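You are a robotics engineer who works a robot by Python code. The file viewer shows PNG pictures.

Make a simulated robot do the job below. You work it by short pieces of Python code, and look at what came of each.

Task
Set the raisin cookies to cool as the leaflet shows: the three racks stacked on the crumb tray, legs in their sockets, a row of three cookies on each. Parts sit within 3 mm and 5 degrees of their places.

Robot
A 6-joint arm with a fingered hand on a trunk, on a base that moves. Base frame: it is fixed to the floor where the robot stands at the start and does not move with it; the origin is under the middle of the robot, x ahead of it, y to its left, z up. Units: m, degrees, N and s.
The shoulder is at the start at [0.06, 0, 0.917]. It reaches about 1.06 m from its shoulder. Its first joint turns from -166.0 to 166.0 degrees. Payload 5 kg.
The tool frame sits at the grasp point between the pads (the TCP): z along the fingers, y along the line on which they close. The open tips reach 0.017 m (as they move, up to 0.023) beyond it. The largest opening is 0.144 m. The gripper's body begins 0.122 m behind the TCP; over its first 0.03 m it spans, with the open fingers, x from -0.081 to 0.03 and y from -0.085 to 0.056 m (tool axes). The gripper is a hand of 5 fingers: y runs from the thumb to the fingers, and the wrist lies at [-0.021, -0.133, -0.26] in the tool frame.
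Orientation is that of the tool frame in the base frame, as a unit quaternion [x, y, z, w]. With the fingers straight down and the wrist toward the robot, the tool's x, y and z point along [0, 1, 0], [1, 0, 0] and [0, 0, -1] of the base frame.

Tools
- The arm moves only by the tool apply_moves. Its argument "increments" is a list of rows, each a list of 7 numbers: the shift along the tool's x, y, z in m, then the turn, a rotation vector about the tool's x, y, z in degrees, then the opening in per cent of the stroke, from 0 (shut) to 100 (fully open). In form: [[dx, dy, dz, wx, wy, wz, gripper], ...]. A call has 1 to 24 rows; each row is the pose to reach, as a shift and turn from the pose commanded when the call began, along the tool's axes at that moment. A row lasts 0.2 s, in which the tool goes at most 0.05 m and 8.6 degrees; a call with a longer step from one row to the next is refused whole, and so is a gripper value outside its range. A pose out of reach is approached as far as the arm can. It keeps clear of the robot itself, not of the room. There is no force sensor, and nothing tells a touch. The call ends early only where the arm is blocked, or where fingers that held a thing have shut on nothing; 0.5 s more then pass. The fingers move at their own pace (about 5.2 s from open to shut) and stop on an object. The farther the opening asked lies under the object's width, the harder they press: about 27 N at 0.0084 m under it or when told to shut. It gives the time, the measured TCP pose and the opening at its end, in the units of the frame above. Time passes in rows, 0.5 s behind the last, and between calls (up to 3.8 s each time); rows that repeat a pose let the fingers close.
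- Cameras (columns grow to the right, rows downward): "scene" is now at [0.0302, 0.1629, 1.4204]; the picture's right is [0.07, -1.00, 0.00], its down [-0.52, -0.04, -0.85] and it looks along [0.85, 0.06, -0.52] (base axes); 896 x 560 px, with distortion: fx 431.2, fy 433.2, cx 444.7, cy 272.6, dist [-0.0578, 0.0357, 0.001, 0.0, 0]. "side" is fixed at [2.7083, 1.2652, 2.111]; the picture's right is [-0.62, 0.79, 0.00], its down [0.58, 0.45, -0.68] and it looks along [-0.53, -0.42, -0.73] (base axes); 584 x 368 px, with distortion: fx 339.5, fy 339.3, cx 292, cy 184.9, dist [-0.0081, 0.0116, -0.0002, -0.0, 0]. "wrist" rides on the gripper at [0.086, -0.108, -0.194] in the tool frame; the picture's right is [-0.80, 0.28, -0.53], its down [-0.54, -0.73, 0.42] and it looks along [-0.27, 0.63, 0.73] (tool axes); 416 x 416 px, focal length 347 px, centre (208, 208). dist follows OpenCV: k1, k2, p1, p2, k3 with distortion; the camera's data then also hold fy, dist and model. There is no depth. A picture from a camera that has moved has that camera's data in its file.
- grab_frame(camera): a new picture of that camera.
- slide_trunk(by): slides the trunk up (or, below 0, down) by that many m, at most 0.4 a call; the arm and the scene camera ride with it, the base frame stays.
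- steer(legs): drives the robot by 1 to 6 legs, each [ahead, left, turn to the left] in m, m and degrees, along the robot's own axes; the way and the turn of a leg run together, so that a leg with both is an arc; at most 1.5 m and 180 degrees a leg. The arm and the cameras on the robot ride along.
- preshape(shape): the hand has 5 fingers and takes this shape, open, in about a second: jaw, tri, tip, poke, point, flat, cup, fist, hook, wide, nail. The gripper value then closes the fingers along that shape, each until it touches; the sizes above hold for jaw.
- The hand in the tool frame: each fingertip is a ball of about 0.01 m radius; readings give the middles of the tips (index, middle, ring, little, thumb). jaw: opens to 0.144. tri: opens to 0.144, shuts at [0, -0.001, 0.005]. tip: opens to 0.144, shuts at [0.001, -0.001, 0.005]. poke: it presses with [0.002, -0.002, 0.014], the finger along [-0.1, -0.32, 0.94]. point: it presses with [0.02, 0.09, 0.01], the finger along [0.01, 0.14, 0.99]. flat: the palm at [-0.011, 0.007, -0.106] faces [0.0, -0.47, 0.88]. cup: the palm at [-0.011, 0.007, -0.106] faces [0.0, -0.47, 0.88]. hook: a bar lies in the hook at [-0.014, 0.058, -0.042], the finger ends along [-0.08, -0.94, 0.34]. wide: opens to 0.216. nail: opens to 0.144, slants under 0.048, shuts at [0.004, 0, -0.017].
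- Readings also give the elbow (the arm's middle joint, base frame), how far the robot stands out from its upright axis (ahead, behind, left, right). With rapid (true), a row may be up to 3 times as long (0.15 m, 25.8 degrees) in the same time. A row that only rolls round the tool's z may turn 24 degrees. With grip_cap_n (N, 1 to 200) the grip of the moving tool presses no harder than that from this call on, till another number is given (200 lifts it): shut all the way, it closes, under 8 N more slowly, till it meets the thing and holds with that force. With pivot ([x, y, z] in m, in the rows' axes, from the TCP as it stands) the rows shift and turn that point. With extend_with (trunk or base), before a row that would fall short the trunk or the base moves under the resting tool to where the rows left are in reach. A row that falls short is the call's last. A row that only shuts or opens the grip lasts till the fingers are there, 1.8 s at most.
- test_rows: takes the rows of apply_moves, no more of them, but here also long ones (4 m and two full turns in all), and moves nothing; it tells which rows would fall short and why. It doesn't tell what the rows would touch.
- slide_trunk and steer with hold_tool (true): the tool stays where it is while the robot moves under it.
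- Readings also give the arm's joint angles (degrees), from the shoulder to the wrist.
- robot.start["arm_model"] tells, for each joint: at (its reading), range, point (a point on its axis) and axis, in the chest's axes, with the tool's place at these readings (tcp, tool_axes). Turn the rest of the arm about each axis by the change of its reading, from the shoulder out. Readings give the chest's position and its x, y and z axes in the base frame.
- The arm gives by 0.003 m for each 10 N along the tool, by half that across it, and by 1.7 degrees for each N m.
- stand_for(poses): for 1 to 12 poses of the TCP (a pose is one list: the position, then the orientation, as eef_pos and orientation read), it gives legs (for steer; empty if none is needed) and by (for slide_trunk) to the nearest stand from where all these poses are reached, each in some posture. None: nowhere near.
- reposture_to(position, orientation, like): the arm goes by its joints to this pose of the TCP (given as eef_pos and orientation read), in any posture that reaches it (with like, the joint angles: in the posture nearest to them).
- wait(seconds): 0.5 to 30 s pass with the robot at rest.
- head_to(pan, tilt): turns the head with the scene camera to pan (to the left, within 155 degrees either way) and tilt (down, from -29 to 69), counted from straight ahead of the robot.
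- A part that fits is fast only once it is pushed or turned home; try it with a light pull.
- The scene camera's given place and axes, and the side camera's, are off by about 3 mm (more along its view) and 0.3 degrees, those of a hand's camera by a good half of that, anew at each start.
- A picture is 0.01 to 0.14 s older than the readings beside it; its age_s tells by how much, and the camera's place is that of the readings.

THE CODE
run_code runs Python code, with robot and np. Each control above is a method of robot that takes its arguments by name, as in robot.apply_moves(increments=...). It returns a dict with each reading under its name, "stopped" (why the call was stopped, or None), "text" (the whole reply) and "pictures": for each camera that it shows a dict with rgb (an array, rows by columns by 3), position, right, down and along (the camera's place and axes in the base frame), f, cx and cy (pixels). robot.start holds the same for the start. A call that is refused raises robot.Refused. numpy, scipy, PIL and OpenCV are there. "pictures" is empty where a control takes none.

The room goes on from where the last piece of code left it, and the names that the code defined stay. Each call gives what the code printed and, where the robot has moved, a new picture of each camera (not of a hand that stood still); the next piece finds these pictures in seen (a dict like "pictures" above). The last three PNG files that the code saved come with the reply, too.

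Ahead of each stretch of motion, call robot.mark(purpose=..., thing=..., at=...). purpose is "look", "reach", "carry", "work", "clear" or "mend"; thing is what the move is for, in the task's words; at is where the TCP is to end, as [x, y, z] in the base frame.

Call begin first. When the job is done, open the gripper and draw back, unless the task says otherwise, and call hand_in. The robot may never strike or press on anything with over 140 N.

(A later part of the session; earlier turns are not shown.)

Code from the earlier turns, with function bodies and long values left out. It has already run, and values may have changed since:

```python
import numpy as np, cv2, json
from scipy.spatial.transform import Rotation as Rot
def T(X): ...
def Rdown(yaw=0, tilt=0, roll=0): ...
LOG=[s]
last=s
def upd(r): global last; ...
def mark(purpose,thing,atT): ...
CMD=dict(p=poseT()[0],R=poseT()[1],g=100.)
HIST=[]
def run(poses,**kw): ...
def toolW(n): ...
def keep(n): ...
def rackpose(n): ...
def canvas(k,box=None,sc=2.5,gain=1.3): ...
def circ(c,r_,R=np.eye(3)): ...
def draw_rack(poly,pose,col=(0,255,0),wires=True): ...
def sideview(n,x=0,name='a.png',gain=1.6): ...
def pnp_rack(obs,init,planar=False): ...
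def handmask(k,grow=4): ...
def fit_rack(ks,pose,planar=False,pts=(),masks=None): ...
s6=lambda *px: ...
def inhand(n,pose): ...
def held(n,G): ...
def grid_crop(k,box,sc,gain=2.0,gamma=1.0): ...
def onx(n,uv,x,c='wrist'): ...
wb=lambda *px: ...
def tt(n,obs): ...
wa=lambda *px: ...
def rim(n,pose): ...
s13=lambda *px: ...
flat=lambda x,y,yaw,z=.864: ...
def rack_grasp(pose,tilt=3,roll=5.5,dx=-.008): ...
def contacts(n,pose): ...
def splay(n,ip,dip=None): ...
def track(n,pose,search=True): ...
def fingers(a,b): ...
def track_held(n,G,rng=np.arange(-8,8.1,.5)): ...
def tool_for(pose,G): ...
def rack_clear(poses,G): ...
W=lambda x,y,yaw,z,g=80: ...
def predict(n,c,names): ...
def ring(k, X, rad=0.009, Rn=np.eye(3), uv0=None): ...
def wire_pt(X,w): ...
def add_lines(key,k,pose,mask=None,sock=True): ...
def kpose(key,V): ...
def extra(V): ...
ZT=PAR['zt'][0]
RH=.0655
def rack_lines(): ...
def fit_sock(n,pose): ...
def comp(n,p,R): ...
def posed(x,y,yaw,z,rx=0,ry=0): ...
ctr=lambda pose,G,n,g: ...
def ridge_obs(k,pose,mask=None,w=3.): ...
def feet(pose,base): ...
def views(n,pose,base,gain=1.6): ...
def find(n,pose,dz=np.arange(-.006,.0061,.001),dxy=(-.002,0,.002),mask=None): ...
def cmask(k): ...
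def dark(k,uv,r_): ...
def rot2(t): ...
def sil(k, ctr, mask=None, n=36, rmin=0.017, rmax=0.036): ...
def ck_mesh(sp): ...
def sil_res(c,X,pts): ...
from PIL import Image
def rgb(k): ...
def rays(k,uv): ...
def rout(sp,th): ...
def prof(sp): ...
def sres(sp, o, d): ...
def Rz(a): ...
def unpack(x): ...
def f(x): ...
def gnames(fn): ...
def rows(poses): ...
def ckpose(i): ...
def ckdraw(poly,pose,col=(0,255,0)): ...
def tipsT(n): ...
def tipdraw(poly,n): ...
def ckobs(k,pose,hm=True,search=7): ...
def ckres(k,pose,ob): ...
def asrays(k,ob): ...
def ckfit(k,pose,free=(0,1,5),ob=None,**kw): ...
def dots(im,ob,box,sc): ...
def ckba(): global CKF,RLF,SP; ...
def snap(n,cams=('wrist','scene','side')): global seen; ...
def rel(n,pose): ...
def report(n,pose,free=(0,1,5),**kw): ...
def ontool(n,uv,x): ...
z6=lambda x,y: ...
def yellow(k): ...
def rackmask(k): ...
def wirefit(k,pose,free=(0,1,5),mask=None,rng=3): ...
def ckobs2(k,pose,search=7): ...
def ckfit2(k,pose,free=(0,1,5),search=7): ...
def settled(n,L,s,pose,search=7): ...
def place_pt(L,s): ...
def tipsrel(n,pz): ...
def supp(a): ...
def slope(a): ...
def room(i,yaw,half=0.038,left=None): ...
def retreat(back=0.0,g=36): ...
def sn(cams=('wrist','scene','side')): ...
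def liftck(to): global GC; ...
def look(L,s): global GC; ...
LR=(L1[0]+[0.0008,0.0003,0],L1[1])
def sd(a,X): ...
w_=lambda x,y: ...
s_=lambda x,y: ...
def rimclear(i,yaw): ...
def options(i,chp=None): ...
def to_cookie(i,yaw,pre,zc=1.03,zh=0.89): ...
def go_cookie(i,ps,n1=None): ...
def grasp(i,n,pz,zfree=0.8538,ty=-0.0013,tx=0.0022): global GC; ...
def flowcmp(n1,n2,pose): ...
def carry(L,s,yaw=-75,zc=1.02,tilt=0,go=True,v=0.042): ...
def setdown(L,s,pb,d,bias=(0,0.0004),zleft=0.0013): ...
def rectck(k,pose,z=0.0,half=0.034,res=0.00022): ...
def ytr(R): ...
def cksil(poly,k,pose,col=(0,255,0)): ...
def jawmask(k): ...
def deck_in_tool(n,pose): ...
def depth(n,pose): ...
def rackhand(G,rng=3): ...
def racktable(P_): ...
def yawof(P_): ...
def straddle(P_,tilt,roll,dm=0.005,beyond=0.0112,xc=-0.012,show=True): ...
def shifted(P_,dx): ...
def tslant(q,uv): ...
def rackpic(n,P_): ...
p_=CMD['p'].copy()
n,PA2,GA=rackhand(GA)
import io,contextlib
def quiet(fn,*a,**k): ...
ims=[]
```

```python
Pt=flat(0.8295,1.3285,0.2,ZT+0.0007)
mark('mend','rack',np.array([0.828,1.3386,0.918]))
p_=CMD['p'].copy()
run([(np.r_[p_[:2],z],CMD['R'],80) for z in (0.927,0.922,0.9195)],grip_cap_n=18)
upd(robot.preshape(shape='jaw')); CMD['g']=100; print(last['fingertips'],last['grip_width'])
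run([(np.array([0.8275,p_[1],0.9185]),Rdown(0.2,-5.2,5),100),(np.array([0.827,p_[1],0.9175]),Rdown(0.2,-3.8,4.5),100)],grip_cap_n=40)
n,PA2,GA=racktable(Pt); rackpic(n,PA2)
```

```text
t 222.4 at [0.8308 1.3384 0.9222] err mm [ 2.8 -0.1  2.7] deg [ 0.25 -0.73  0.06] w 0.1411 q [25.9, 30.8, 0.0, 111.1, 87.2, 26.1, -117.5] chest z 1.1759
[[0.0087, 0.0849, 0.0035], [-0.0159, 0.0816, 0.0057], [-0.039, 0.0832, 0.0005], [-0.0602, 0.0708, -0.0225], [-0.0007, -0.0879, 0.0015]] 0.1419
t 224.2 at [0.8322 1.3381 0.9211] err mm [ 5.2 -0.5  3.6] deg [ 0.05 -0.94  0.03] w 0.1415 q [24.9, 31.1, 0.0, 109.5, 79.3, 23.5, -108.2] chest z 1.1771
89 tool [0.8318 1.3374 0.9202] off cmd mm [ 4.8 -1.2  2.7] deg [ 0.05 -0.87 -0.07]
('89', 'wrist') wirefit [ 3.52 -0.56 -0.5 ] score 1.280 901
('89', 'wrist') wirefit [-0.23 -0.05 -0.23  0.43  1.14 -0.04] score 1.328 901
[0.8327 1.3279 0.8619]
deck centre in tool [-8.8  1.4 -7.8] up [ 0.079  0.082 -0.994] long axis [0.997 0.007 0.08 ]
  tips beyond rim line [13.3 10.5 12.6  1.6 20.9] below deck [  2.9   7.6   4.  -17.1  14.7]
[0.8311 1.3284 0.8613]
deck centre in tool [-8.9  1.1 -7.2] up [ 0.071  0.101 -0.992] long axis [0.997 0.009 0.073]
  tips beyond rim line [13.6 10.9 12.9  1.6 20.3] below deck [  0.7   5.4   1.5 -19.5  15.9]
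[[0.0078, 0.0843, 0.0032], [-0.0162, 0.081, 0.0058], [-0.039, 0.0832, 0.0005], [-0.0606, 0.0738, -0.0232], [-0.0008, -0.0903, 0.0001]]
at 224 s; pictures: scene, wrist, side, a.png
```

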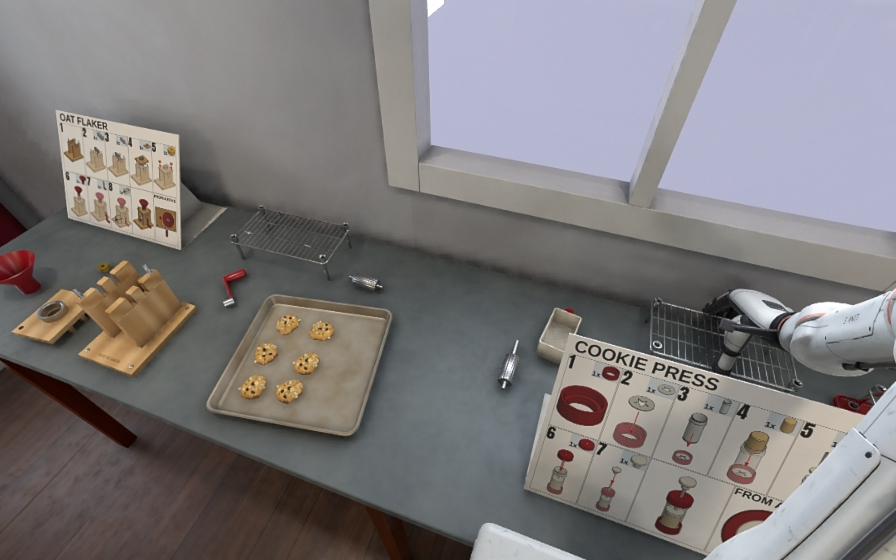

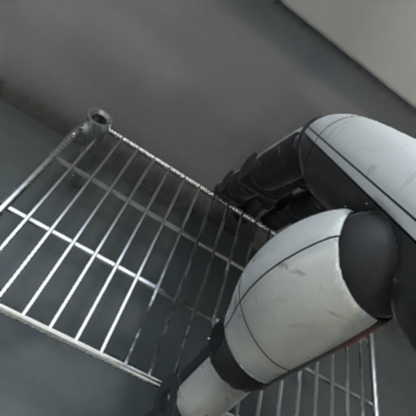

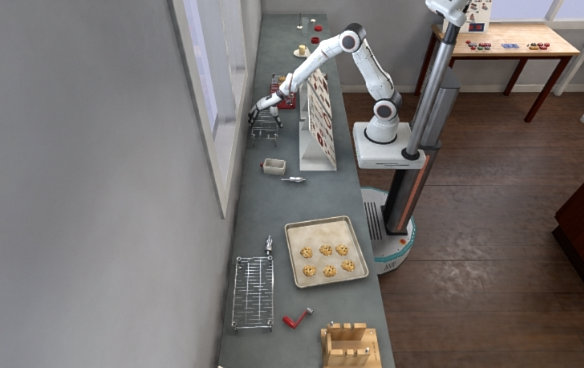

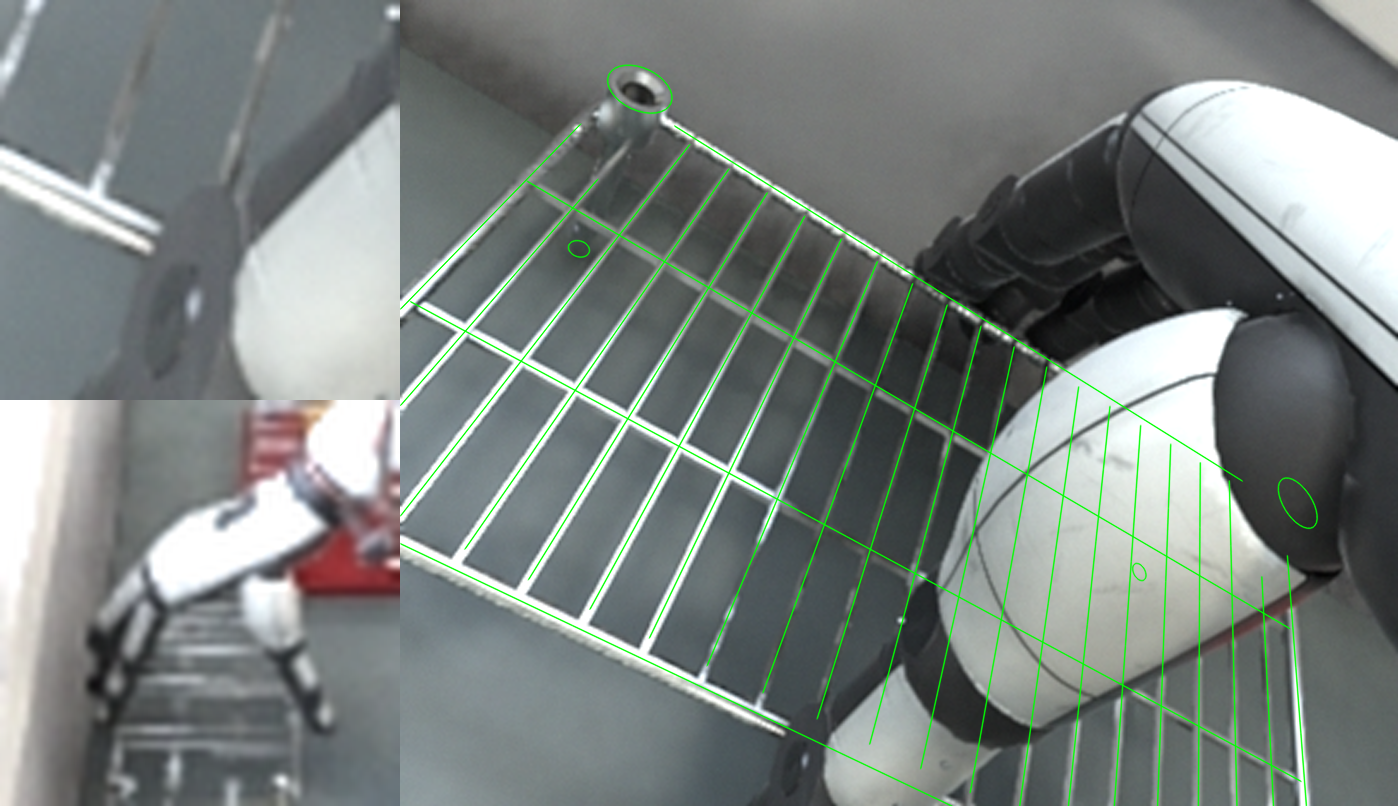

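```python
import inspect
print(CMD)
print(last.keys() if isinstance(last,dict) else last)
try:
    print(last['text'])
except Exception as e: print(e)
n,Pn,Gn=racktable(PA2)
rackpic(n,Pn)
```

```text
{'p': array([0.827 , 1.3386, 0.9175]), 'R': array([[-0.0087,  0.9978,  0.0658],
       [ 0.9969,  0.0035,  0.0787],
       [ 0.0783,  0.0663, -0.9947]]), 'g': 100}
dict_keys(['stopped', 'text', 't', 'eef_pos', 'orientation', 'grip_width', 'shape', 'fingertips', 'joint angles', 'elbow', "joints allow a turn about the tool's z of", 'trunk travel left (down, up)', 'robot x, y, heading', 'stands out', 'chest position', 'chest axes', 'head pan, tilt', 'pictures'])
t: 224.2
eef_pos: [1.5662, 0.1735, 0.9211]
orientation: [0.942, 0.33, 0.051, 0.026]
grip_width: 0.1415
shape: jaw
fingertips: [[0.0078, 0.0843, 0.0032], [-0.0162, 0.081, 0.0058], [-0.039, 0.0832, 0.0005], [-0.0606, 0.0738, -0.0232], [-0.0008, -0.0903, 0.0001]]
joint angles: [24.9, 31.1, 0.0, 109.5, 79.3, 23.5, -108.2]
elbow: [1.3746, 0.5527, 1.4563]
joints allow a turn about the tool's z of: [100.0, -100.0]
trunk travel left (down, up): [-0.585, 0.005]
robot x, y, heading: [1.2875, 0.8106, -52.5]
stands out: [0.776, 0.319, 0.319, 0.319]
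chest position: [1.2902, 0.8091, 1.1771]
chest axes: [[0.6112, -0.7915, -0.001], [0.7915, 0.6112, 0.0001], [0.0005, -0.0008, 1.0]]
head pan, tilt: [20.0, 47.0]
90 tool [0.8318 1.3374 0.9203] off cmd mm [ 4.8 -1.2  2.8] deg [ 0.05 -0.88 -0.07]
('90', 'wrist') wirefit [-0.01  0.   -0.  ] score 1.284 901
('90', 'wrist') wirefit [-0.23 -0.05 -0.23  0.43  1.13 -0.03] score 1.319 901
[0.8326 1.3279 0.8619]
deck centre in tool [-8.9  1.4 -7.8] up [ 0.079  0.082 -0.994] long axis [0.997 0.008 0.08 ]
  tips beyond rim line [13.3 10.5 12.6  1.6 20.9] below deck [  2.9   7.6   4.  -17.1  14.7]
[0.8311 1.3284 0.8613]
deck centre in tool [-8.9  1.1 -7.2] up [ 0.071  0.101 -0.992] long axis [0.997 0.009 0.072]
  tips beyond rim line [13.6 10.9 12.9  1.6 20.3] below deck [  0.7   5.4   1.5 -19.5  15.9]
[[0.0078, 0.0843, 0.0032], [-0.0162, 0.081, 0.0058], [-0.039, 0.0832, 0.0005], [-0.0606, 0.0738, -0.0232], [-0.0008, -0.0903, 0.0001]]
at 224 s; pictures: a.png
```

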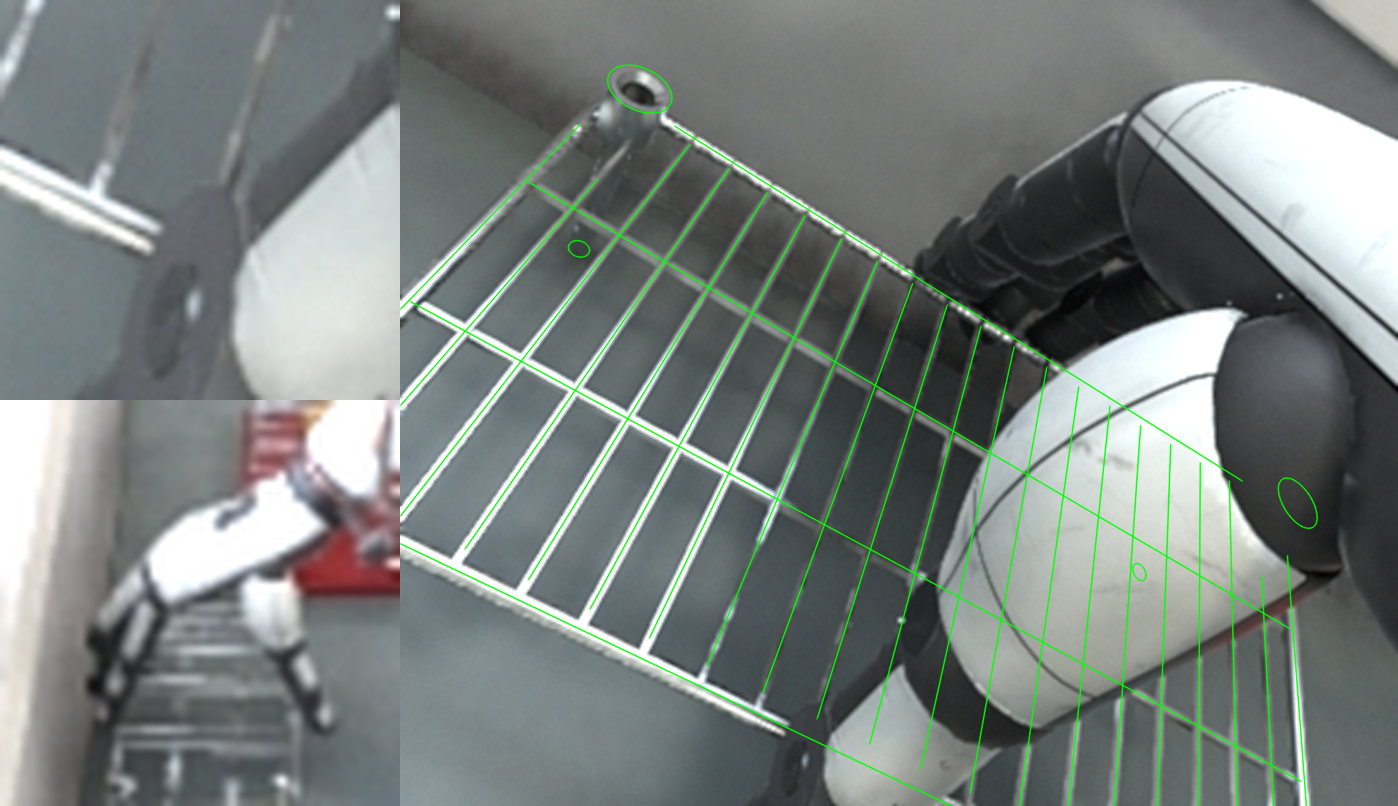

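```python
from PIL import Image
a=robot.grab_frame(camera='scene')['pictures']['scene']['rgb']
b=robot.grab_frame(camera='side')['pictures']['side']['rgb']
Image.fromarray(np.asarray(a).astype('uint8')).resize((1792,1120),Image.LANCZOS).save('s1.png')
Image.fromarray(np.asarray(b).astype('uint8')).resize((1752,1104),Image.LANCZOS).save('s2.png')
```

```text
at 224 s; pictures: s1.png, s2.png
```

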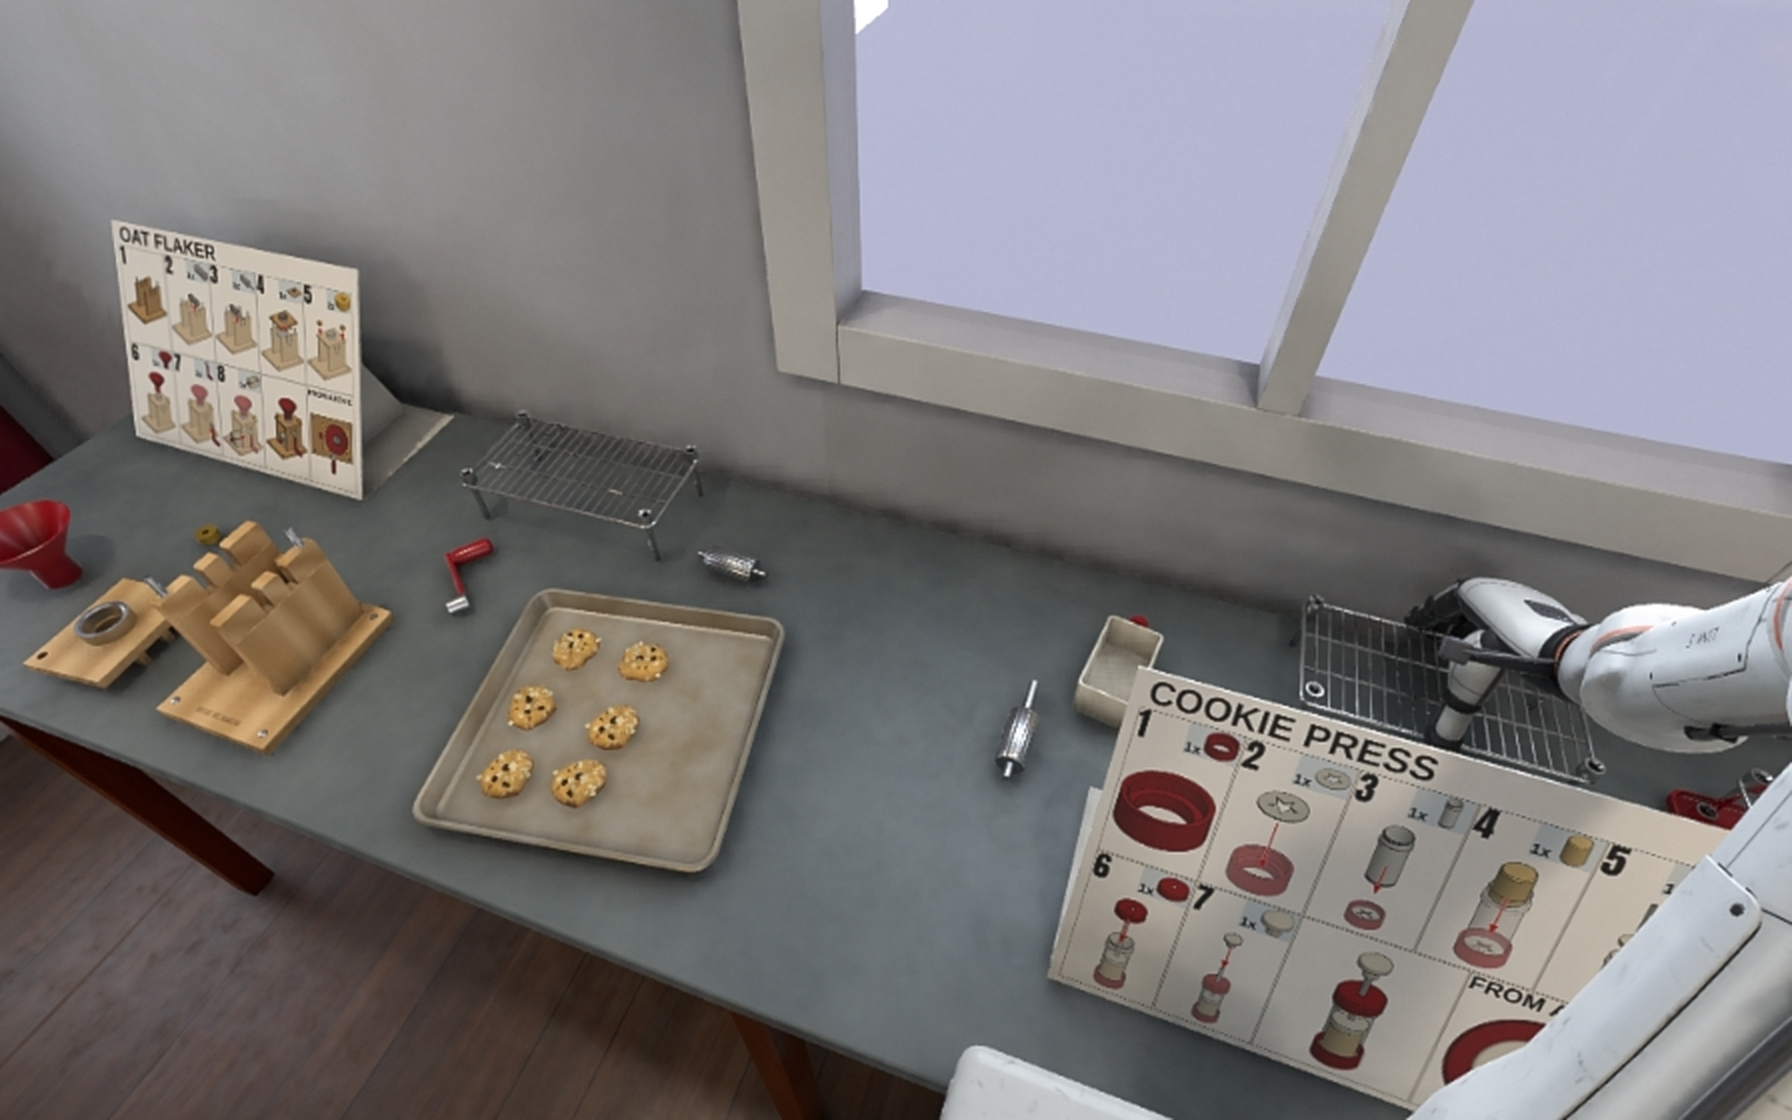

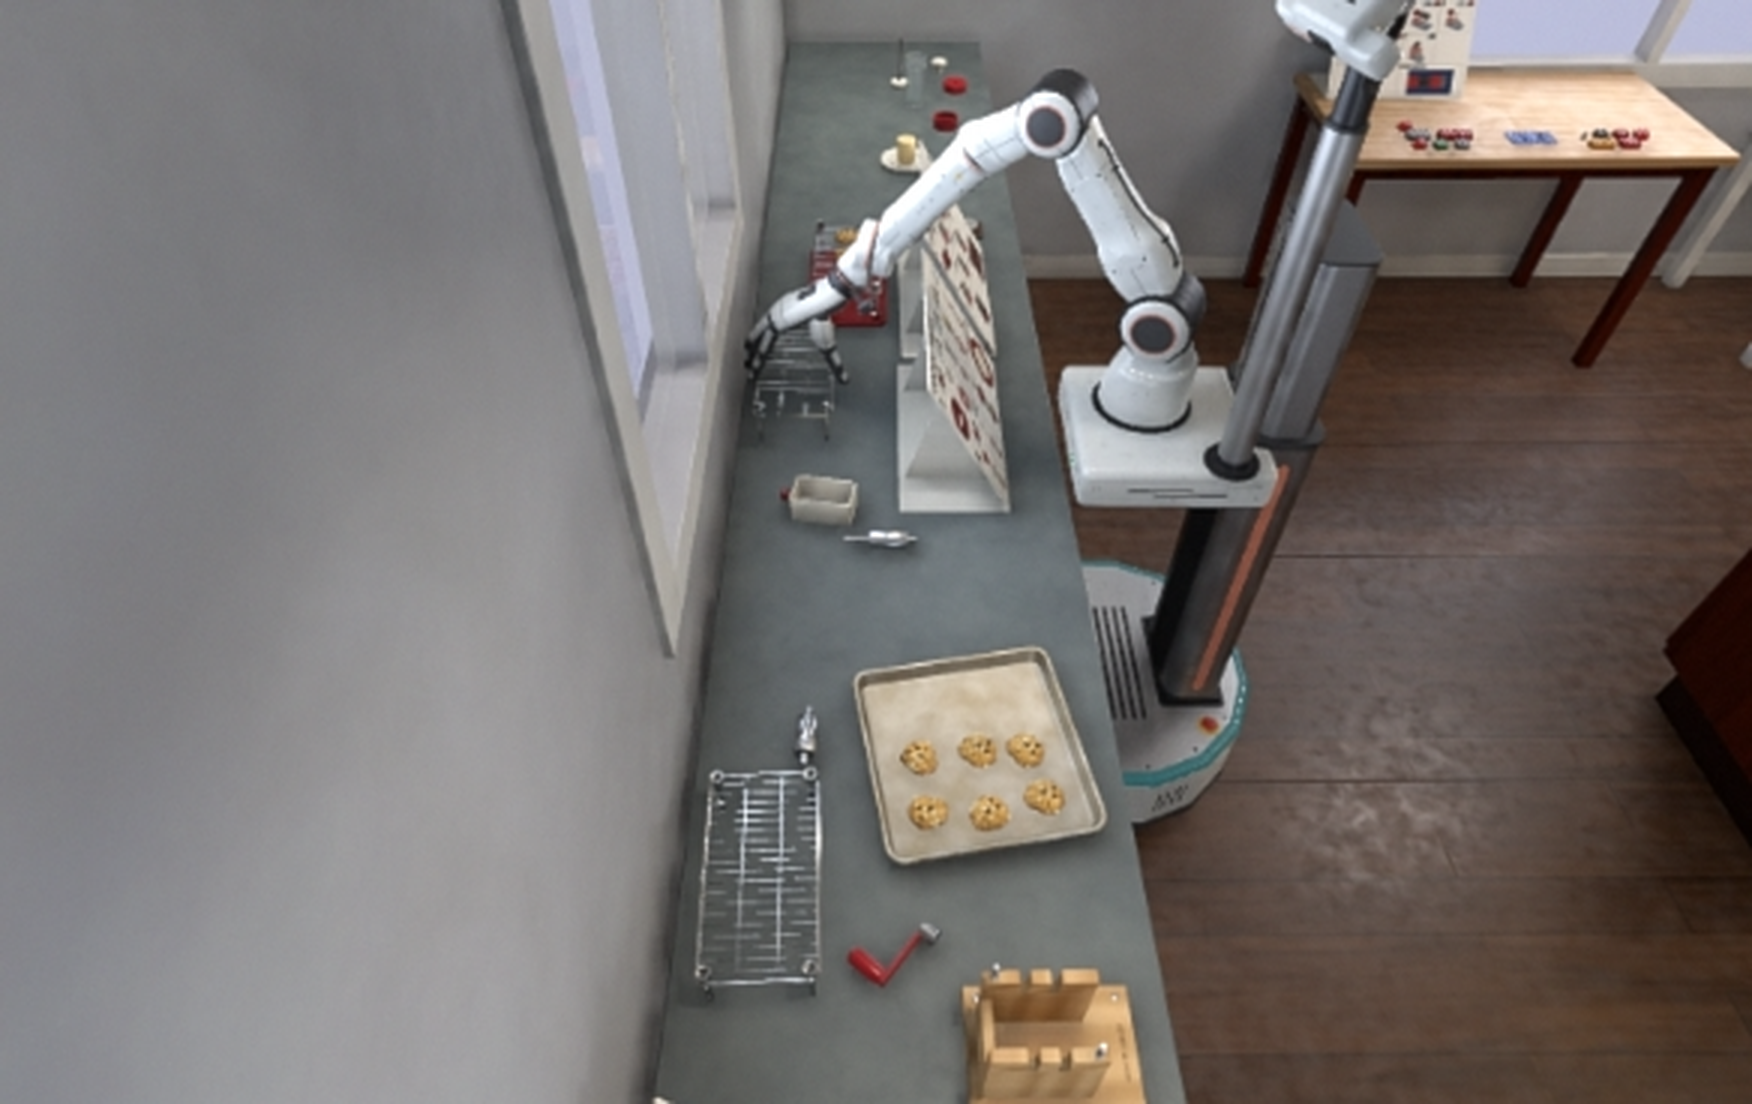

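```python
for i,l in enumerate(LOG):
    if l.get('shape') in ('jaw','wide'):
        f=np.array(l['fingertips'])*1e3
        print(i,l['t'],l['shape'],np.round(T(np.array(l['eef_pos'])),4),l['grip_width'],'y',np.round(f[:,1],1),'z',np.round(f[:,2],1),l['stopped'] or '')
```

```text
.5 -83. ] z [  5.    6.2   0.1 -26.3   3. ] 
1 2.4 jaw [0.3554 0.767  1.0306] 0.1439 y [ 81.5  82.2  82.9  80.5 -83. ] z [  5.    6.2   0.1 -26.3   3. ] 
2 6.2 jaw [0.3552 0.767  1.2898] 0.1439 y [ 81.5  82.2  82.9  80.5 -83. ] z [  5.    6.2   0.1 -26.3   3. ] 
3 8.7 jaw [0.5588 0.5982 1.2907] 0.1439 y [ 81.5  82.2  82.9  80.5 -83. ] z [  5.    6.2   0.1 -26.3   3. ] 
4 9.8 jaw [0.5598 0.5987 1.2907] 0.1439 y [ 81.5  82.2  82.9  80.5 -83. ] z [  5.    6.2   0.1 -26.3   3. ] 
5 11.9 jaw [0.6502 0.353  1.2206] 0.1439 y [ 81.5  82.2  82.9  80.5 -83. ] z [  5.    6.2   0.1 -26.3   3. ] 
6 12.8 wide [0.6505 0.3527 1.2207] 0.2135 y [ 117.6  113.   117.7  106.7 -119.1] z [-23.7 -19.9 -28.  -49.1 -22.4] 
7 16.1 wide [0.6455 0.9502 1.2206] 0.2158 y [ 118.3  118.4  119.5  111.6 -120.2] z [-24.2 -23.6 -29.7 -56.9 -22.7] 
8 19.0 wide [0.7883 1.3273 1.2211] 0.2158 y [ 118.3  118.4  119.5  111.6 -120.2] z [-24.2 -23.6 -29.7 -56.9 -22.7] 
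9 23.6 wide [0.6563 1.85   0.9819] 0.1736 y [ 96.4  96.5  96.9  93.6 -97.3] z [ -4.7  -4.   -9.2 -36.5  -5.9] 
10 26.4 wide [0.6573 1.8557 0.9411] 0.1368 y [ 82.3  85.5  77.6  75.8 -65.9] z [  4.7   2.6  -0.4 -23.8   6.5] 
11 27.9 wide [0.6331 1.8687 0.959 ] 0.1707 y [ 96.9  96.7  96.8  85.8 -96.2] z [ -4.2  -3.7  -9.6 -31.3  -4.3] 
12 29.1 wide [0.6328 1.8611 0.9274] 0.1643 y [ 90.4  92.4  92.6  87.1 -92.7] z [ -1.   -1.3  -6.3 -30.9  -3.3] 
13 30.4 wide [0.6346 1.8628 0.9287] 0.1429 y [ 82.3  78.6  79.8  76.7 -82.2] z [  4.7   5.6   0.6 -23.5   3.3] 
14 31.3 wide [0.6319 1.8628 0.9685] 0.1304 y [ 71.8  73.4  75.2  76.1 -66.7] z [  6.9   6.    0.1 -25.    5.8] 
15 33.5 wide [0.6376 1.8393 0.9234] 0.1707 y [ 95.2  96.6  96.9  90.2 -95.2] z [ -3.5  -3.2  -7.9 -33.5  -5.2] 
16 35.1 wide [0.6367 1.8408 0.9232] 0.138 y [ 82.   77.4  80.   73.  -84. ] z [  4.    5.7  -0.1 -23.4   2.4] 
17 36.3 wide [0.6366 1.841  0.9506] 0.129 y [ 65.1  66.3  73.5  71.3 -54.5] z [  9.4   6.4   0.7 -21.5   7.6] 
18 39.1 wide [0.6326 1.8152 0.9558] 0.1879 y [ 102.8  103.7  103.9   97.1 -105.9] z [-11.2 -10.  -14.9 -38.6 -10.3] 
19 40.3 wide [0.6309 1.8096 0.9191] 0.1879 y [ 102.8  103.7  103.9   97.1 -105.9] z [-11.2 -10.  -14.9 -38.6 -10.3] 
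20 42.1 wide [0.6312 1.8094 0.9192] 0.1523 y [ 98.3  75.   90.4  79.6 -82.5] z [ -6.6   4.3  -3.3 -26.4   2. ] 
21 42.6 wide [0.6312 1.8093 0.9192] 0.1526 y [ 98.3  75.   90.4  79.6 -82.5] z [ -6.6   4.3  -3.3 -26.4   2. ] 
22 44.6 wide [0.6309 1.7922 0.9405] 0.1871 y [ 104.1  102.7  103.    99.2 -103.9] z [-11.6  -8.3 -13.9 -41.6  -9.1] 
23 46.9 wide [0.6305 1.7917 0.943 ] 0.1625 y [ 85.5  92.6  91.9  88.7 -83.1] z [  0.7  -0.6  -4.3 -31.6  -0.4] 
24 48.6 wide [0.6322 1.8011 0.9229] 0.1625 y [ 91.8  91.   91.9  88.7 -92.1] z [ -1.2   1.2  -4.3 -31.6  -3.2] 
25 51.1 wide [0.6321 1.8011 0.9232] 0.1451 y [ 87.3  81.3  84.8  77.9 -82.7] z [  1.8   6.7  -1.1 -24.5   2.6] 
26 54.0 wide [0.6224 1.8455 0.9965] 0.1689 y [ 94.6  94.1  95.   91.5 -95.2] z [ -3.   -1.7  -7.2 -35.1  -4.2] 
28 56.5 jaw [0.6224 1.8452 0.996 ] 0.1366 y [ 81.5  81.1  78.   78.8 -78.2] z [  3.5   5.1   0.1 -26.5   5.4] 
29 58.4 jaw [0.6339 1.7978 0.9578] 0.1307 y [ 75.7  75.2  75.9  75.4 -77. ] z [  6.4   6.1  -0.5 -23.6   4.3] 
30 60.0 jaw [0.6345 1.8    0.9349] 0.129 y [ 78.   79.8  75.9  75.4 -74.9] z [  5.1   4.1  -0.5 -23.6   4.2] 
31 61.4 jaw [0.6323 1.7965 0.9435] 0.1352 y [ 79.5  78.8  78.5  76.4 -81.1] z [  5.3   5.5   0.1 -24.7   3.2] 
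32 62.9 jaw [0.6332 1.7996 0.9256] 0.1351 y [ 81.9  80.7  81.5  76.4 -83.1] z [  3.9   4.9  -0.1 -24.7   1.9] 
33 63.6 jaw [0.633  1.7968 0.9266] 0.1376 y [ 83.   80.7  81.8  71.4 -82.8] z [  4.    4.9  -0.5 -22.8   3.6] 
34 64.4 jaw [0.6319 1.7987 0.9294] 0.1374 y [ 82.5  81.2  81.8  71.4 -82.8] z [  3.9   5.6  -0.5 -22.8   3.6] 
35 65.5 jaw [0.6326 1.7977 0.9368] 0.1374 y [ 81.5  81.2  81.8  71.4 -82.8] z [  5.2   5.6  -0.5 -22.8   3.6] 
36 66.2 jaw [0.633  1.7976 0.9299] 0.1375 y [ 81.7  81.2  81.8  71.4 -82.8] z [  3.7   5.6  -0.5 -22.8   3.6] 
37 67.5 jaw [0.6329 1.7991 0.9248] 0.1422 y [ 83.4  80.2  80.6  71.4 -84.4] z [  3.8   5.3  -0.2 -22.8   2.3] 
38 68.9 jaw [0.6318 1.7984 0.9305] 0.1376 y [ 83.4  79.7  80.6  71.4 -82.1] z [  3.8   5.7  -0.2 -22.8   3. ] 
39 70.0 jaw [0.6336 1.7985 0.9494] 0.1364 y [ 82.1  79.4  80.6  71.4 -81.9] z [  3.9   5.8  -0.2 -22.8   3.4] 
40 71.7 jaw [0.6719 1.8378 0.9521] 0.1363 y [ 82.1  79.4  80.6  71.4 -81.9] z [  3.9   5.8  -0.2 -22.8   3.4] 
41 76.9 jaw [0.7597 1.6009 1.0442] 0.1359 y [ 81.1  79.4  80.6  71.4 -83.8] z [  5.6   5.8  -0.2 -22.8   3.6] 
42 81.7 jaw [0.7458 0.9826 1.0387] 0.1366 y [ 81.1  80.   80.7  73.6 -81.5] z [  5.7   5.4   0.  -22.7   2.9] 
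43 83.1 jaw [0.7433 0.9529 0.954 ] 0.1367 y [ 81.1  80.   80.7  73.6 -81.5] z [  5.7   5.4   0.  -22.7   2.9] 
44 84.2 jaw [0.7445 0.9499 0.938 ] 0.1367 y [ 81.1  80.   80.7  73.6 -81.8] z [  5.7   5.4   0.  -22.7   3.8] 
45 84.6 jaw [0.7434 0.9471 0.9388] 0.1366 y [ 81.1  80.   80.7  73.6 -81.8] z [  5.7   5.4   0.  -22.7   3.8] 
46 86.7 jaw [0.7533 0.97   1.013 ] 0.1369 y [ 82.2  81.9  82.7  74.8 -83.5] z [  4.2   5.5   0.4 -25.    3.3] 
88 181.8 jaw [0.7525 1.0495 1.0365] 0.1379 y [ 80.   79.   74.2  67.9 -81.8] z [  5.4   5.8   2.1 -19.7   3.1] 
89 186.5 jaw [0.7584 1.3332 0.9559] 0.1357 y [ 78.9  79.   80.4  79.  -80.4] z [  5.7   5.8   0.3 -26.1   4.2] 
90 188.3 jaw [0.7614 1.3331 0.9235] 0.1346 y [ 81.4  79.   76.9  72.3 -86.2] z [  4.9   5.8  -0.3 -22.9   0.1] 
91 189.2 jaw [0.7581 1.3352 0.9229] 0.1361 y [ 82.7  79.   78.2  72.3 -86.2] z [  5.    5.8  -0.1 -22.9   0.1] 
92 191.1 jaw [0.7559 1.3331 0.9288] 0.1353 y [ 81.3  77.   78.2  72.3 -84. ] z [  4.8   5.5  -0.1 -22.9   2.7] 
93 192.4 jaw [0.7583 1.3338 0.9227] 0.1424 y [ 82.5  78.5  80.3  74.  -86.5] z [  3.9   6.4  -0.5 -23.9   1.3] 
94 193.0 jaw [0.7588 1.3338 0.9231] 0.1351 y [ 82.   77.4  79.5  74.  -85. ] z [  4.3   5.7   1.1 -23.9   1.4] 
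95 194.1 jaw [0.7593 1.3339 0.932 ] 0.135 y [ 79.4  77.4  78.6  74.  -85.8] z [  3.8   5.7   1.5 -23.9   2.6] 
96 195.4 jaw [0.7619 1.3337 0.9537] 0.1244 y [ 61.9  67.   76.   67.6 -56.3] z [  8.1   6.4   0.3 -20.9   7.5] 
97 198.7 jaw [0.7708 1.3364 0.9425] 0.1359 y [ 81.1  81.6  83.2  79.9 -83.6] z [  3.7   4.7  -0.3 -26.1   2.4] 
98 203.8 jaw [0.8186 1.3381 0.9214] 0.1319 y [ 83.4  81.6  83.2  79.9 -81.9] z [  4.6   4.7  -0.3 -26.1   1.8] 
99 206.8 jaw [0.817  1.3369 0.9238] 0.1383 y [ 84.   80.7  81.6  74.4 -82.6] z [  3.8   5.5  -1.4 -23.2   3. ] 
100 208.1 jaw [0.814  1.3391 0.9348] 0.1373 y [ 80.1  80.7  81.6  74.4 -82.6] z [  4.8   5.5  -1.4 -23.2   2.8] 
101 209.4 jaw [0.8192 1.34   0.9253] 0.1381 y [ 80.1  80.7  81.2  74.4 -83.1] z [  4.8   5.5  -0.3 -23.2   3.1] 
102 210.8 jaw [0.8207 1.337  0.9204] 0.1438 y [ 84.3  81.5  82.4  75.6 -88.6] z [  4.1   5.4   1.3 -23.9   1.3] 
103 211.7 jaw [0.8202 1.3371 0.9191] 0.1438 y [ 82.9  81.5  82.4  75.6 -88.6] z [  4.    5.4   1.3 -23.9   0.5] 
104 212.8 jaw [0.8174 1.336  0.919 ] 0.1397 y [ 85.   76.1  78.5  75.6 -86. ] z [  3.    5.9   0.1 -24.1   1.5] 
105 214.1 jaw [0.8159 1.3381 0.9304] 0.1334 y [ 81.8  74.3  77.7  75.6 -83.4] z [  4.6   5.9  -0.4 -24.1   2.3] 
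106 216.3 jaw [0.828  1.3391 0.9193] 0.1368 y [ 81.4  74.6  78.4  73.5 -93.4] z [  3.2   6.3   0.2 -23.9  -2.5] 
107 217.5 jaw [0.827  1.3381 0.9175] 0.1353 y [ 85.9  83.2  83.2  79.2 -79.5] z [  2.7   6.2  -0.4 -26.    3.1] 
108 218.8 jaw [0.8281 1.3388 0.9183] 0.1353 y [ 83.   82.5  83.1  79.2 -83.8] z [  4.6   5.7   0.9 -26.    1.7] 
109 220.0 jaw [0.8308 1.3389 0.9189] 0.1374 y [ 83.   80.2  80.8  74.9 -86.1] z [  4.6   6.    0.2 -23.2   2.1] 
110 221.3 jaw [0.8287 1.3377 0.9292] 0.1433 y [ 82.5  80.6  80.8  74.9 -86.1] z [  4.    5.2   0.2 -23.2   2.1] 
111 222.4 jaw [0.8308 1.3384 0.9222] 0.1411 y [ 81.9  80.6  80.8  74.9 -86.1] z [  4.3   5.2   0.2 -23.2   2.1] 
112 223.3 jaw [0.8309 1.3375 0.919 ] 0.1419 y [ 84.9  81.6  83.2  70.8 -87.9] z [  3.5   5.7   0.5 -22.5   1.5] 
113 224.2 jaw [0.8322 1.3381 0.9211] 0.1415 y [ 84.3  81.   83.2  73.8 -90.3] z [  3.2   5.8   0.5 -23.2   0.1]
at 224 s; pictures: none, as the robot has not moved
```

```python
Hm={h[2]['t']:h for h in HIST}
for i,l in enumerate(LOG):
    if l.get('shape') in ('jaw','wide') and i>=9:
        f=np.array(l['fingertips'])
        p=T(np.array(l['eef_pos'])); 
        Rb=Rot.from_quat(l['orientation']).as_matrix()
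        Rt=np.array([T(Rb[:,k])-T(np.zeros(3)) for k in range(3)]).T
        tw=p+f@Rt.T
        s=''
        if l['t'] in Hm:
            h=Hm[l['t']]; s='off '+str(np.round((p-h[0])*1e3,1))+' cmd ytr '+str(np.round(ytr(h[1]),1))
        print(i,l['t'],l['shape'],l['grip_width'],'ytr',np.round(ytr(Rt),1),'y',np.round(f[[0,1,2,4],1]*1e3),'dep',np.round((0.9267-tw[:,2])*1e3,0),s)
```

```text
. -21.  -3.] off [1.1 0.3 1.9] cmd ytr [90.2  3.  -0. ]
14 31.3 wide 0.1304 ytr [90.1  3.1 -0.1] y [ 72.  73.  75. -67.] dep [-31. -32. -38. -63. -40.] off [-1.6  0.4  1.7] cmd ytr [90.2  3.  -0. ]
15 33.5 wide 0.1707 ytr [89.1  0.5 -0.1] y [ 95.  97.  97. -95.] dep [  1.   1.  -4. -30.  -3.] off [ 1.6 -1.1  1.4] cmd ytr [88.9  0.   0. ]
16 35.1 wide 0.138 ytr [89.1  0.6 -0.2] y [ 82.  77.  80. -84.] dep [  8.  10.   4. -19.   5.] off [0.7 0.4 1.2] cmd ytr [88.9  0.   0. ]
17 36.3 wide 0.129 ytr [88.9  0.3 -0.4] y [ 65.  66.  74. -54.] dep [-14. -17. -23. -45. -17.] off [0.6 0.6 3.6] cmd ytr [88.9  0.   0. ]
18 39.1 wide 0.1879 ytr [88.4  1.7  0.1] y [ 103.  104.  104. -106.] dep [-37. -36. -41. -65. -43.] off [-0.4  0.5  0.8] cmd ytr [88.3  2.   0. ]
19 40.3 wide 0.1879 ytr [88.4  3.1 -0. ] y [ 103.  104.  104. -106.] dep [  2.   3.  -2. -26.  -8.] off [-1.3 -0.5 -0.9] cmd ytr [88.4  3.   0. ]
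20 42.1 wide 0.1523 ytr [88.4  3.  -0.1] y [ 98.  75.  90. -82.] dep [  6.  16.   9. -15.   5.] off [-0.9 -0.7 -0.8] cmd ytr [88.4  3.   0. ]
21 42.6 wide 0.1526 ytr [88.4  3.1 -0.2] y [ 98.  75.  90. -82.] dep [  6.  16.   9. -15.   5.] 
22 44.6 wide 0.1871 ytr [88.   3.   5.6] y [ 104.  103.  103. -104.] dep [-21. -15. -18. -44. -28.] off [-1.   0.9  1. ] cmd ytr [88.1  3.   5.5]
23 46.9 wide 0.1625 ytr [88.1  2.3  5.4] y [ 86.  93.  92. -83.] dep [-13. -12. -13. -38. -20.] off [-1.4  0.4  3.5] cmd ytr [88.1  3.   5.5]
24 48.6 wide 0.1625 ytr [88.   3.   5.4] y [ 92.  91.  92. -92.] dep [  7.  11.   8. -17.  -4.] off [-0.   1.4  1.2] cmd ytr [88.1  3.   5.5]
25 51.1 wide 0.1451 ytr [88.   3.1  5.3] y [ 87.  81.  85. -83.] dep [  9.  16.  10. -11.   2.] off [-0.1  1.4  1.5] cmd ytr [88.1  3.   5.5]
26 54.0 wide 0.1689 ytr [88.3 15.1  0. ] y [ 95.  94.  95. -95.] dep [-48. -47. -52. -80. -99.] off [0.4 0.5 1.5] cmd ytr [88.4 15.   0. ]
28 56.5 jaw 0.1366 ytr [88.4 15.1  0.1] y [ 82.  81.  78. -78.] dep [-45. -43. -49. -74. -84.] 
29 58.4 jaw 0.1307 ytr [88.3 -1.5  2.8] y [ 76.  75.  76. -77.] dep [-27. -26. -32. -54. -25.] off [1.1 1.1 1.8] cmd ytr [88.4 -1.5  3. ]
30 60.0 jaw 0.129 ytr [88.3 -4.2  2.4] y [ 78.  80.  76. -75.] dep [ -9.  -9. -13. -35.   1.] off [ 1.7  3.3 10.4] cmd ytr [88.4 -1.5  3. ]
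31 61.4 jaw 0.1352 ytr [88.4 -1.6  3. ] y [ 80.  79.  78. -81.] dep [-14. -13. -17. -40. -11.] off [-0.6 -0.2  2. ] cmd ytr [88.4 -1.5  3. ]
32 62.9 jaw 0.1351 ytr [88.3 -3.1  3. ] y [ 82.  81.  82. -83.] dep [  0.   2.  -1. -25.   8.] off [0.4 0.9 3.1] cmd ytr [88.5 -3.   3. ]
33 63.6 jaw 0.1376 ytr [88.3 -3.1  3.1] y [ 83.  81.  82. -83.] dep [ -1.   2.  -3. -23.   8.] off [ 0.2 -1.9  4.1] cmd ytr [88.5 -3.   3. ]
34 64.4 jaw 0.1374 ytr [88.2 -2.9  3.1] y [ 82.  81.  82. -83.] dep [ -3.  -0.  -5. -26.   5.] off [-0.9  0.  -0.1] cmd ytr [88.5 -3.   3. ]
35 65.5 jaw 0.1374 ytr [88.3 -2.9  3. ] y [ 82.  81.  82. -83.] dep [ -9.  -8. -13. -33.  -2.] off [-0.3 -1.  -0.7] cmd ytr [88.5 -3.   3. ]
36 66.2 jaw 0.1375 ytr [88.2 -3.   3. ] y [ 82.  81.  82. -83.] dep [ -4.  -1.  -6. -26.   5.] off [ 0.2 -1.1  3.4] cmd ytr [88.5 -3.   3. ]
37 67.5 jaw 0.1422 ytr [88.3 -0.6  4. ] y [ 83.  80.  81. -84.] dep [  4.   8.   4. -17.   5.] off [0.1 0.4 6.3] cmd ytr [88.5 -0.3  4. ]
38 68.9 jaw 0.1376 ytr [88.3  0.1  3.9] y [ 83.  80.  81. -82.] dep [ -0.   3.  -1. -22.  -1.] off [-1.  -0.3  0. ] cmd ytr [88.5 -0.3  4. ]
39 70.0 jaw 0.1364 ytr [88.3 -0.1  3.9] y [ 82.  79.  81. -82.] dep [-20. -16. -20. -41. -19.] off [ 0.8 -0.2  1.9] cmd ytr [88.5 -0.3  4. ]
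40 71.7 jaw 0.1363 ytr [79.6 -1.5  8.7] y [ 82.  79.  81. -82.] dep [-25. -19. -22. -41. -20.] off [-0.1 -0.5  1.8] cmd ytr [79.7 -1.5  8.6]
41 76.9 jaw 0.1359 ytr [ 0.3 -2.   9.6] y [ 81.  79.  81. -84.] dep [-116. -112. -114. -132. -111.] 
42 81.7 jaw 0.1366 ytr [-0.  -1.8  9.3] y [ 81.  80.  81. -82.] dep [-110. -107. -108. -127. -106.] off [-1.3 -1.   1.7] cmd ytr [ 0.1 -1.7  9.6]
43 83.1 jaw 0.1367 ytr [ 0.2 -2.1 15.5] y [ 81.  80.  81. -82.] dep [-27. -21. -20. -36. -21.] off [-0.7  0.9  0.8] cmd ytr [ 0.1 -2.  15.5]
44 84.2 jaw 0.1367 ytr [ 0.2 -1.  15.1] y [ 81.  80.  81. -82.] dep [ -9.  -3.  -2. -19.  -7.] off [0.1 1.1 0.9] cmd ytr [-0.  -1.  15.1]
45 84.6 jaw 0.1366 ytr [ 0.  -1.2 15. ] y [ 81.  80.  81. -82.] dep [-10.  -5.  -4. -20.  -7.] off [-1.  -1.8  4.7] cmd ytr [-0.  -1.  15.1]
46 86.7 jaw 0.1369 ytr [-0.1  2.2  8. ] y [ 82.  82.  83. -84.] dep [ -80.  -75.  -77. -100.  -86.] off [0.8 1.1 0.9] cmd ytr [-0.  0.  0.]
88 181.8 jaw 0.1379 ytr [-62.    0.2   0.2] y [ 80.  79.  74. -82.] dep [-104. -104. -107. -129. -107.] 
89 186.5 jaw 0.1357 ytr [-1.8  0.3  4.6] y [ 79.  79.  80. -80.] dep [-24. -22. -25. -50. -25.] off [-0.4 -0.7 -1.1] cmd ytr [-1.7  0.   4.5]
90 188.3 jaw 0.1346 ytr [-1.8 -0.1  4.7] y [ 81.  79.  77. -86.] dep [  7.  10.   6. -15.   3.] off [ 2.4 -0.4  2.3] cmd ytr [-1.7  0.   4.5]
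91 189.2 jaw 0.1361 ytr [-1.7 -0.7  4.8] y [ 83.  79.  78. -86.] dep [  7.  10.   6. -15.   5.] off [2.7 1.6 2. ] cmd ytr [-1.6 -0.6  4.5]
92 191.1 jaw 0.1353 ytr [-1.7 -0.6  5. ] y [ 81.  77.  78. -84.] dep [  1.   4.   0. -20.   1.] off [ 0.5 -0.4 -3.1] cmd ytr [-1.6 -0.6  4.5]
93 192.4 jaw 0.1424 ytr [-1.6 -1.9  4.8] y [ 82.  78.  80. -86.] dep [  4.   9.   4. -17.   8.] off [0.9 0.2 1.5] cmd ytr [-1.6 -1.9  4.5]
94 193.0 jaw 0.1351 ytr [-1.8 -2.4  5. ] y [ 82.  77.  80. -85.] dep [  4.   7.   5. -18.   8.] off [1.4 0.2 1.9] cmd ytr [-1.6 -1.9  4.5]
95 194.1 jaw 0.135 ytr [-1.8 -1.8  4.8] y [ 79.  77.  79. -86.] dep [ -5.  -1.  -3. -26.   0.] off [ 0.6  0.3 -2.2] cmd ytr [-1.6 -1.9  4.5]
96 195.4 jaw 0.1244 ytr [-1.6 -1.8  9.1] y [ 62.  67.  76. -56.] dep [-22. -20. -23. -40. -18.] off [ 1.1 -1.9 -1.5] cmd ytr [-1.7 -1.9  9. ]
97 198.7 jaw 0.1359 ytr [-1.9  9.2  8.9] y [ 81.  82.  83. -84.] dep [ -1.   4.   3. -19. -27.] off [ 2.8  0.4 -2.3] cmd ytr [-1.7  9.4  8.7]
98 203.8 jaw 0.1319 ytr [ 0.8 -6.1 12.4] y [ 83.  82.  83. -82.] dep [ -1.   5.   4. -16.  15.] off [ 1.8  0.2 -2.1] cmd ytr [ 0.6 -6.5 12. ]
99 206.8 jaw 0.1383 ytr [ 0.5 -6.1 12.4] y [ 84.  81.  82. -83.] dep [ -4.   3.   1. -15.  14.] off [ 0.3 -1.   2.3] cmd ytr [ 0.6 -6.5 12. ]
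100 208.1 jaw 0.1373 ytr [ 0.7 -6.2 12.4] y [ 80.  81.  82. -83.] dep [-14.  -8. -10. -26.   4.] off [-0.2  1.1 -3.7] cmd ytr [ 0.6 -6.5 12. ]
101 209.4 jaw 0.1381 ytr [ 0.2 -6.6 12.5] y [ 80.  81.  81. -83.] dep [ -5.   1.   0. -17.  14.] off [ 1.7  0.9 -0.5] cmd ytr [ 0.2 -6.3 12. ]
102 210.8 jaw 0.1438 ytr [ 0.3 -4.   5.1] y [ 84.  82.  82. -89.] dep [  4.   8.   5. -17.  14.] off [ 3.  -0.   1.9] cmd ytr [ 0.2 -3.5  5. ]
103 211.7 jaw 0.1438 ytr [ 0.  -3.   5.4] y [ 83.  82.  82. -89.] dep [  6.  10.   8. -14.  13.] off [3.  0.1 3. ] cmd ytr [ 0.4 -1.9  5. ]
104 212.8 jaw 0.1397 ytr [ 0.3 -1.6  5.3] y [ 85.  76.  78. -86.] dep [  7.  13.   9. -13.  12.] off [ 0.2 -1.   2.9] cmd ytr [ 0.4 -1.9  5. ]
105 214.1 jaw 0.1334 ytr [ 0.3 -1.6  5.4] y [ 82.  74.  78. -83.] dep [ -2.   2.  -3. -24.   1.] off [ 0.4  1.1 -2.7] cmd ytr [ 0.4 -1.9  5. ]
106 216.3 jaw 0.1368 ytr [ 0.1 -6.3  7. ] y [ 81.  75.  78. -93.] dep [  1.   7.   4. -17.  15.] off [1.4 0.5 2.5] cmd ytr [ 0.2 -7.5  7. ]
107 217.5 jaw 0.1353 ytr [ 0.4 -7.   6.9] y [ 86.  83.  83. -80.] dep [  0.   7.   3. -19.  22.] 
108 218.8 jaw 0.1353 ytr [ 0.  -6.4  5.9] y [ 83.  82.  83. -84.] dep [  3.   7.   4. -20.  20.] off [1.2 0.2 3.5] cmd ytr [ 0.2 -5.8  5.5]
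109 220.0 jaw 0.1374 ytr [ 0.1 -6.5  6. ] y [ 83.  80.  81. -86.] dep [  2.   6.   3. -17.  19.] off [3.9 0.4 4.1] cmd ytr [ 0.2 -5.8  5.5]
110 221.3 jaw 0.1433 ytr [ 0.2 -6.4  5.5] y [ 82.  81.  81. -86.] dep [ -9.  -5.  -8. -28.   9.] off [ 0.7 -0.9 -2.6] cmd ytr [ 0.2 -6.5  5.5]
111 222.4 jaw 0.1411 ytr [ 0.2 -7.2  5.8] y [ 82.  81.  81. -86.] dep [ -2.   1.  -2. -22.  17.] off [ 2.8 -0.1  2.7] cmd ytr [ 0.2 -6.5  5.5]
112 223.3 jaw 0.1419 ytr [ 0.2 -6.6  5.5] y [ 85.  82.  83. -88.] dep [  1.   5.   2. -17.  19.] 
113 224.2 jaw 0.1415 ytr [ 0.2 -4.7  4.5] y [ 84.  81.  83. -90.] dep [  1.   6.   2. -19.  13.] off [ 5.2 -0.5  3.6] cmd ytr [ 0.2 -3.8  4.5]
at 224 s; pictures: none, as the robot has not moved
```

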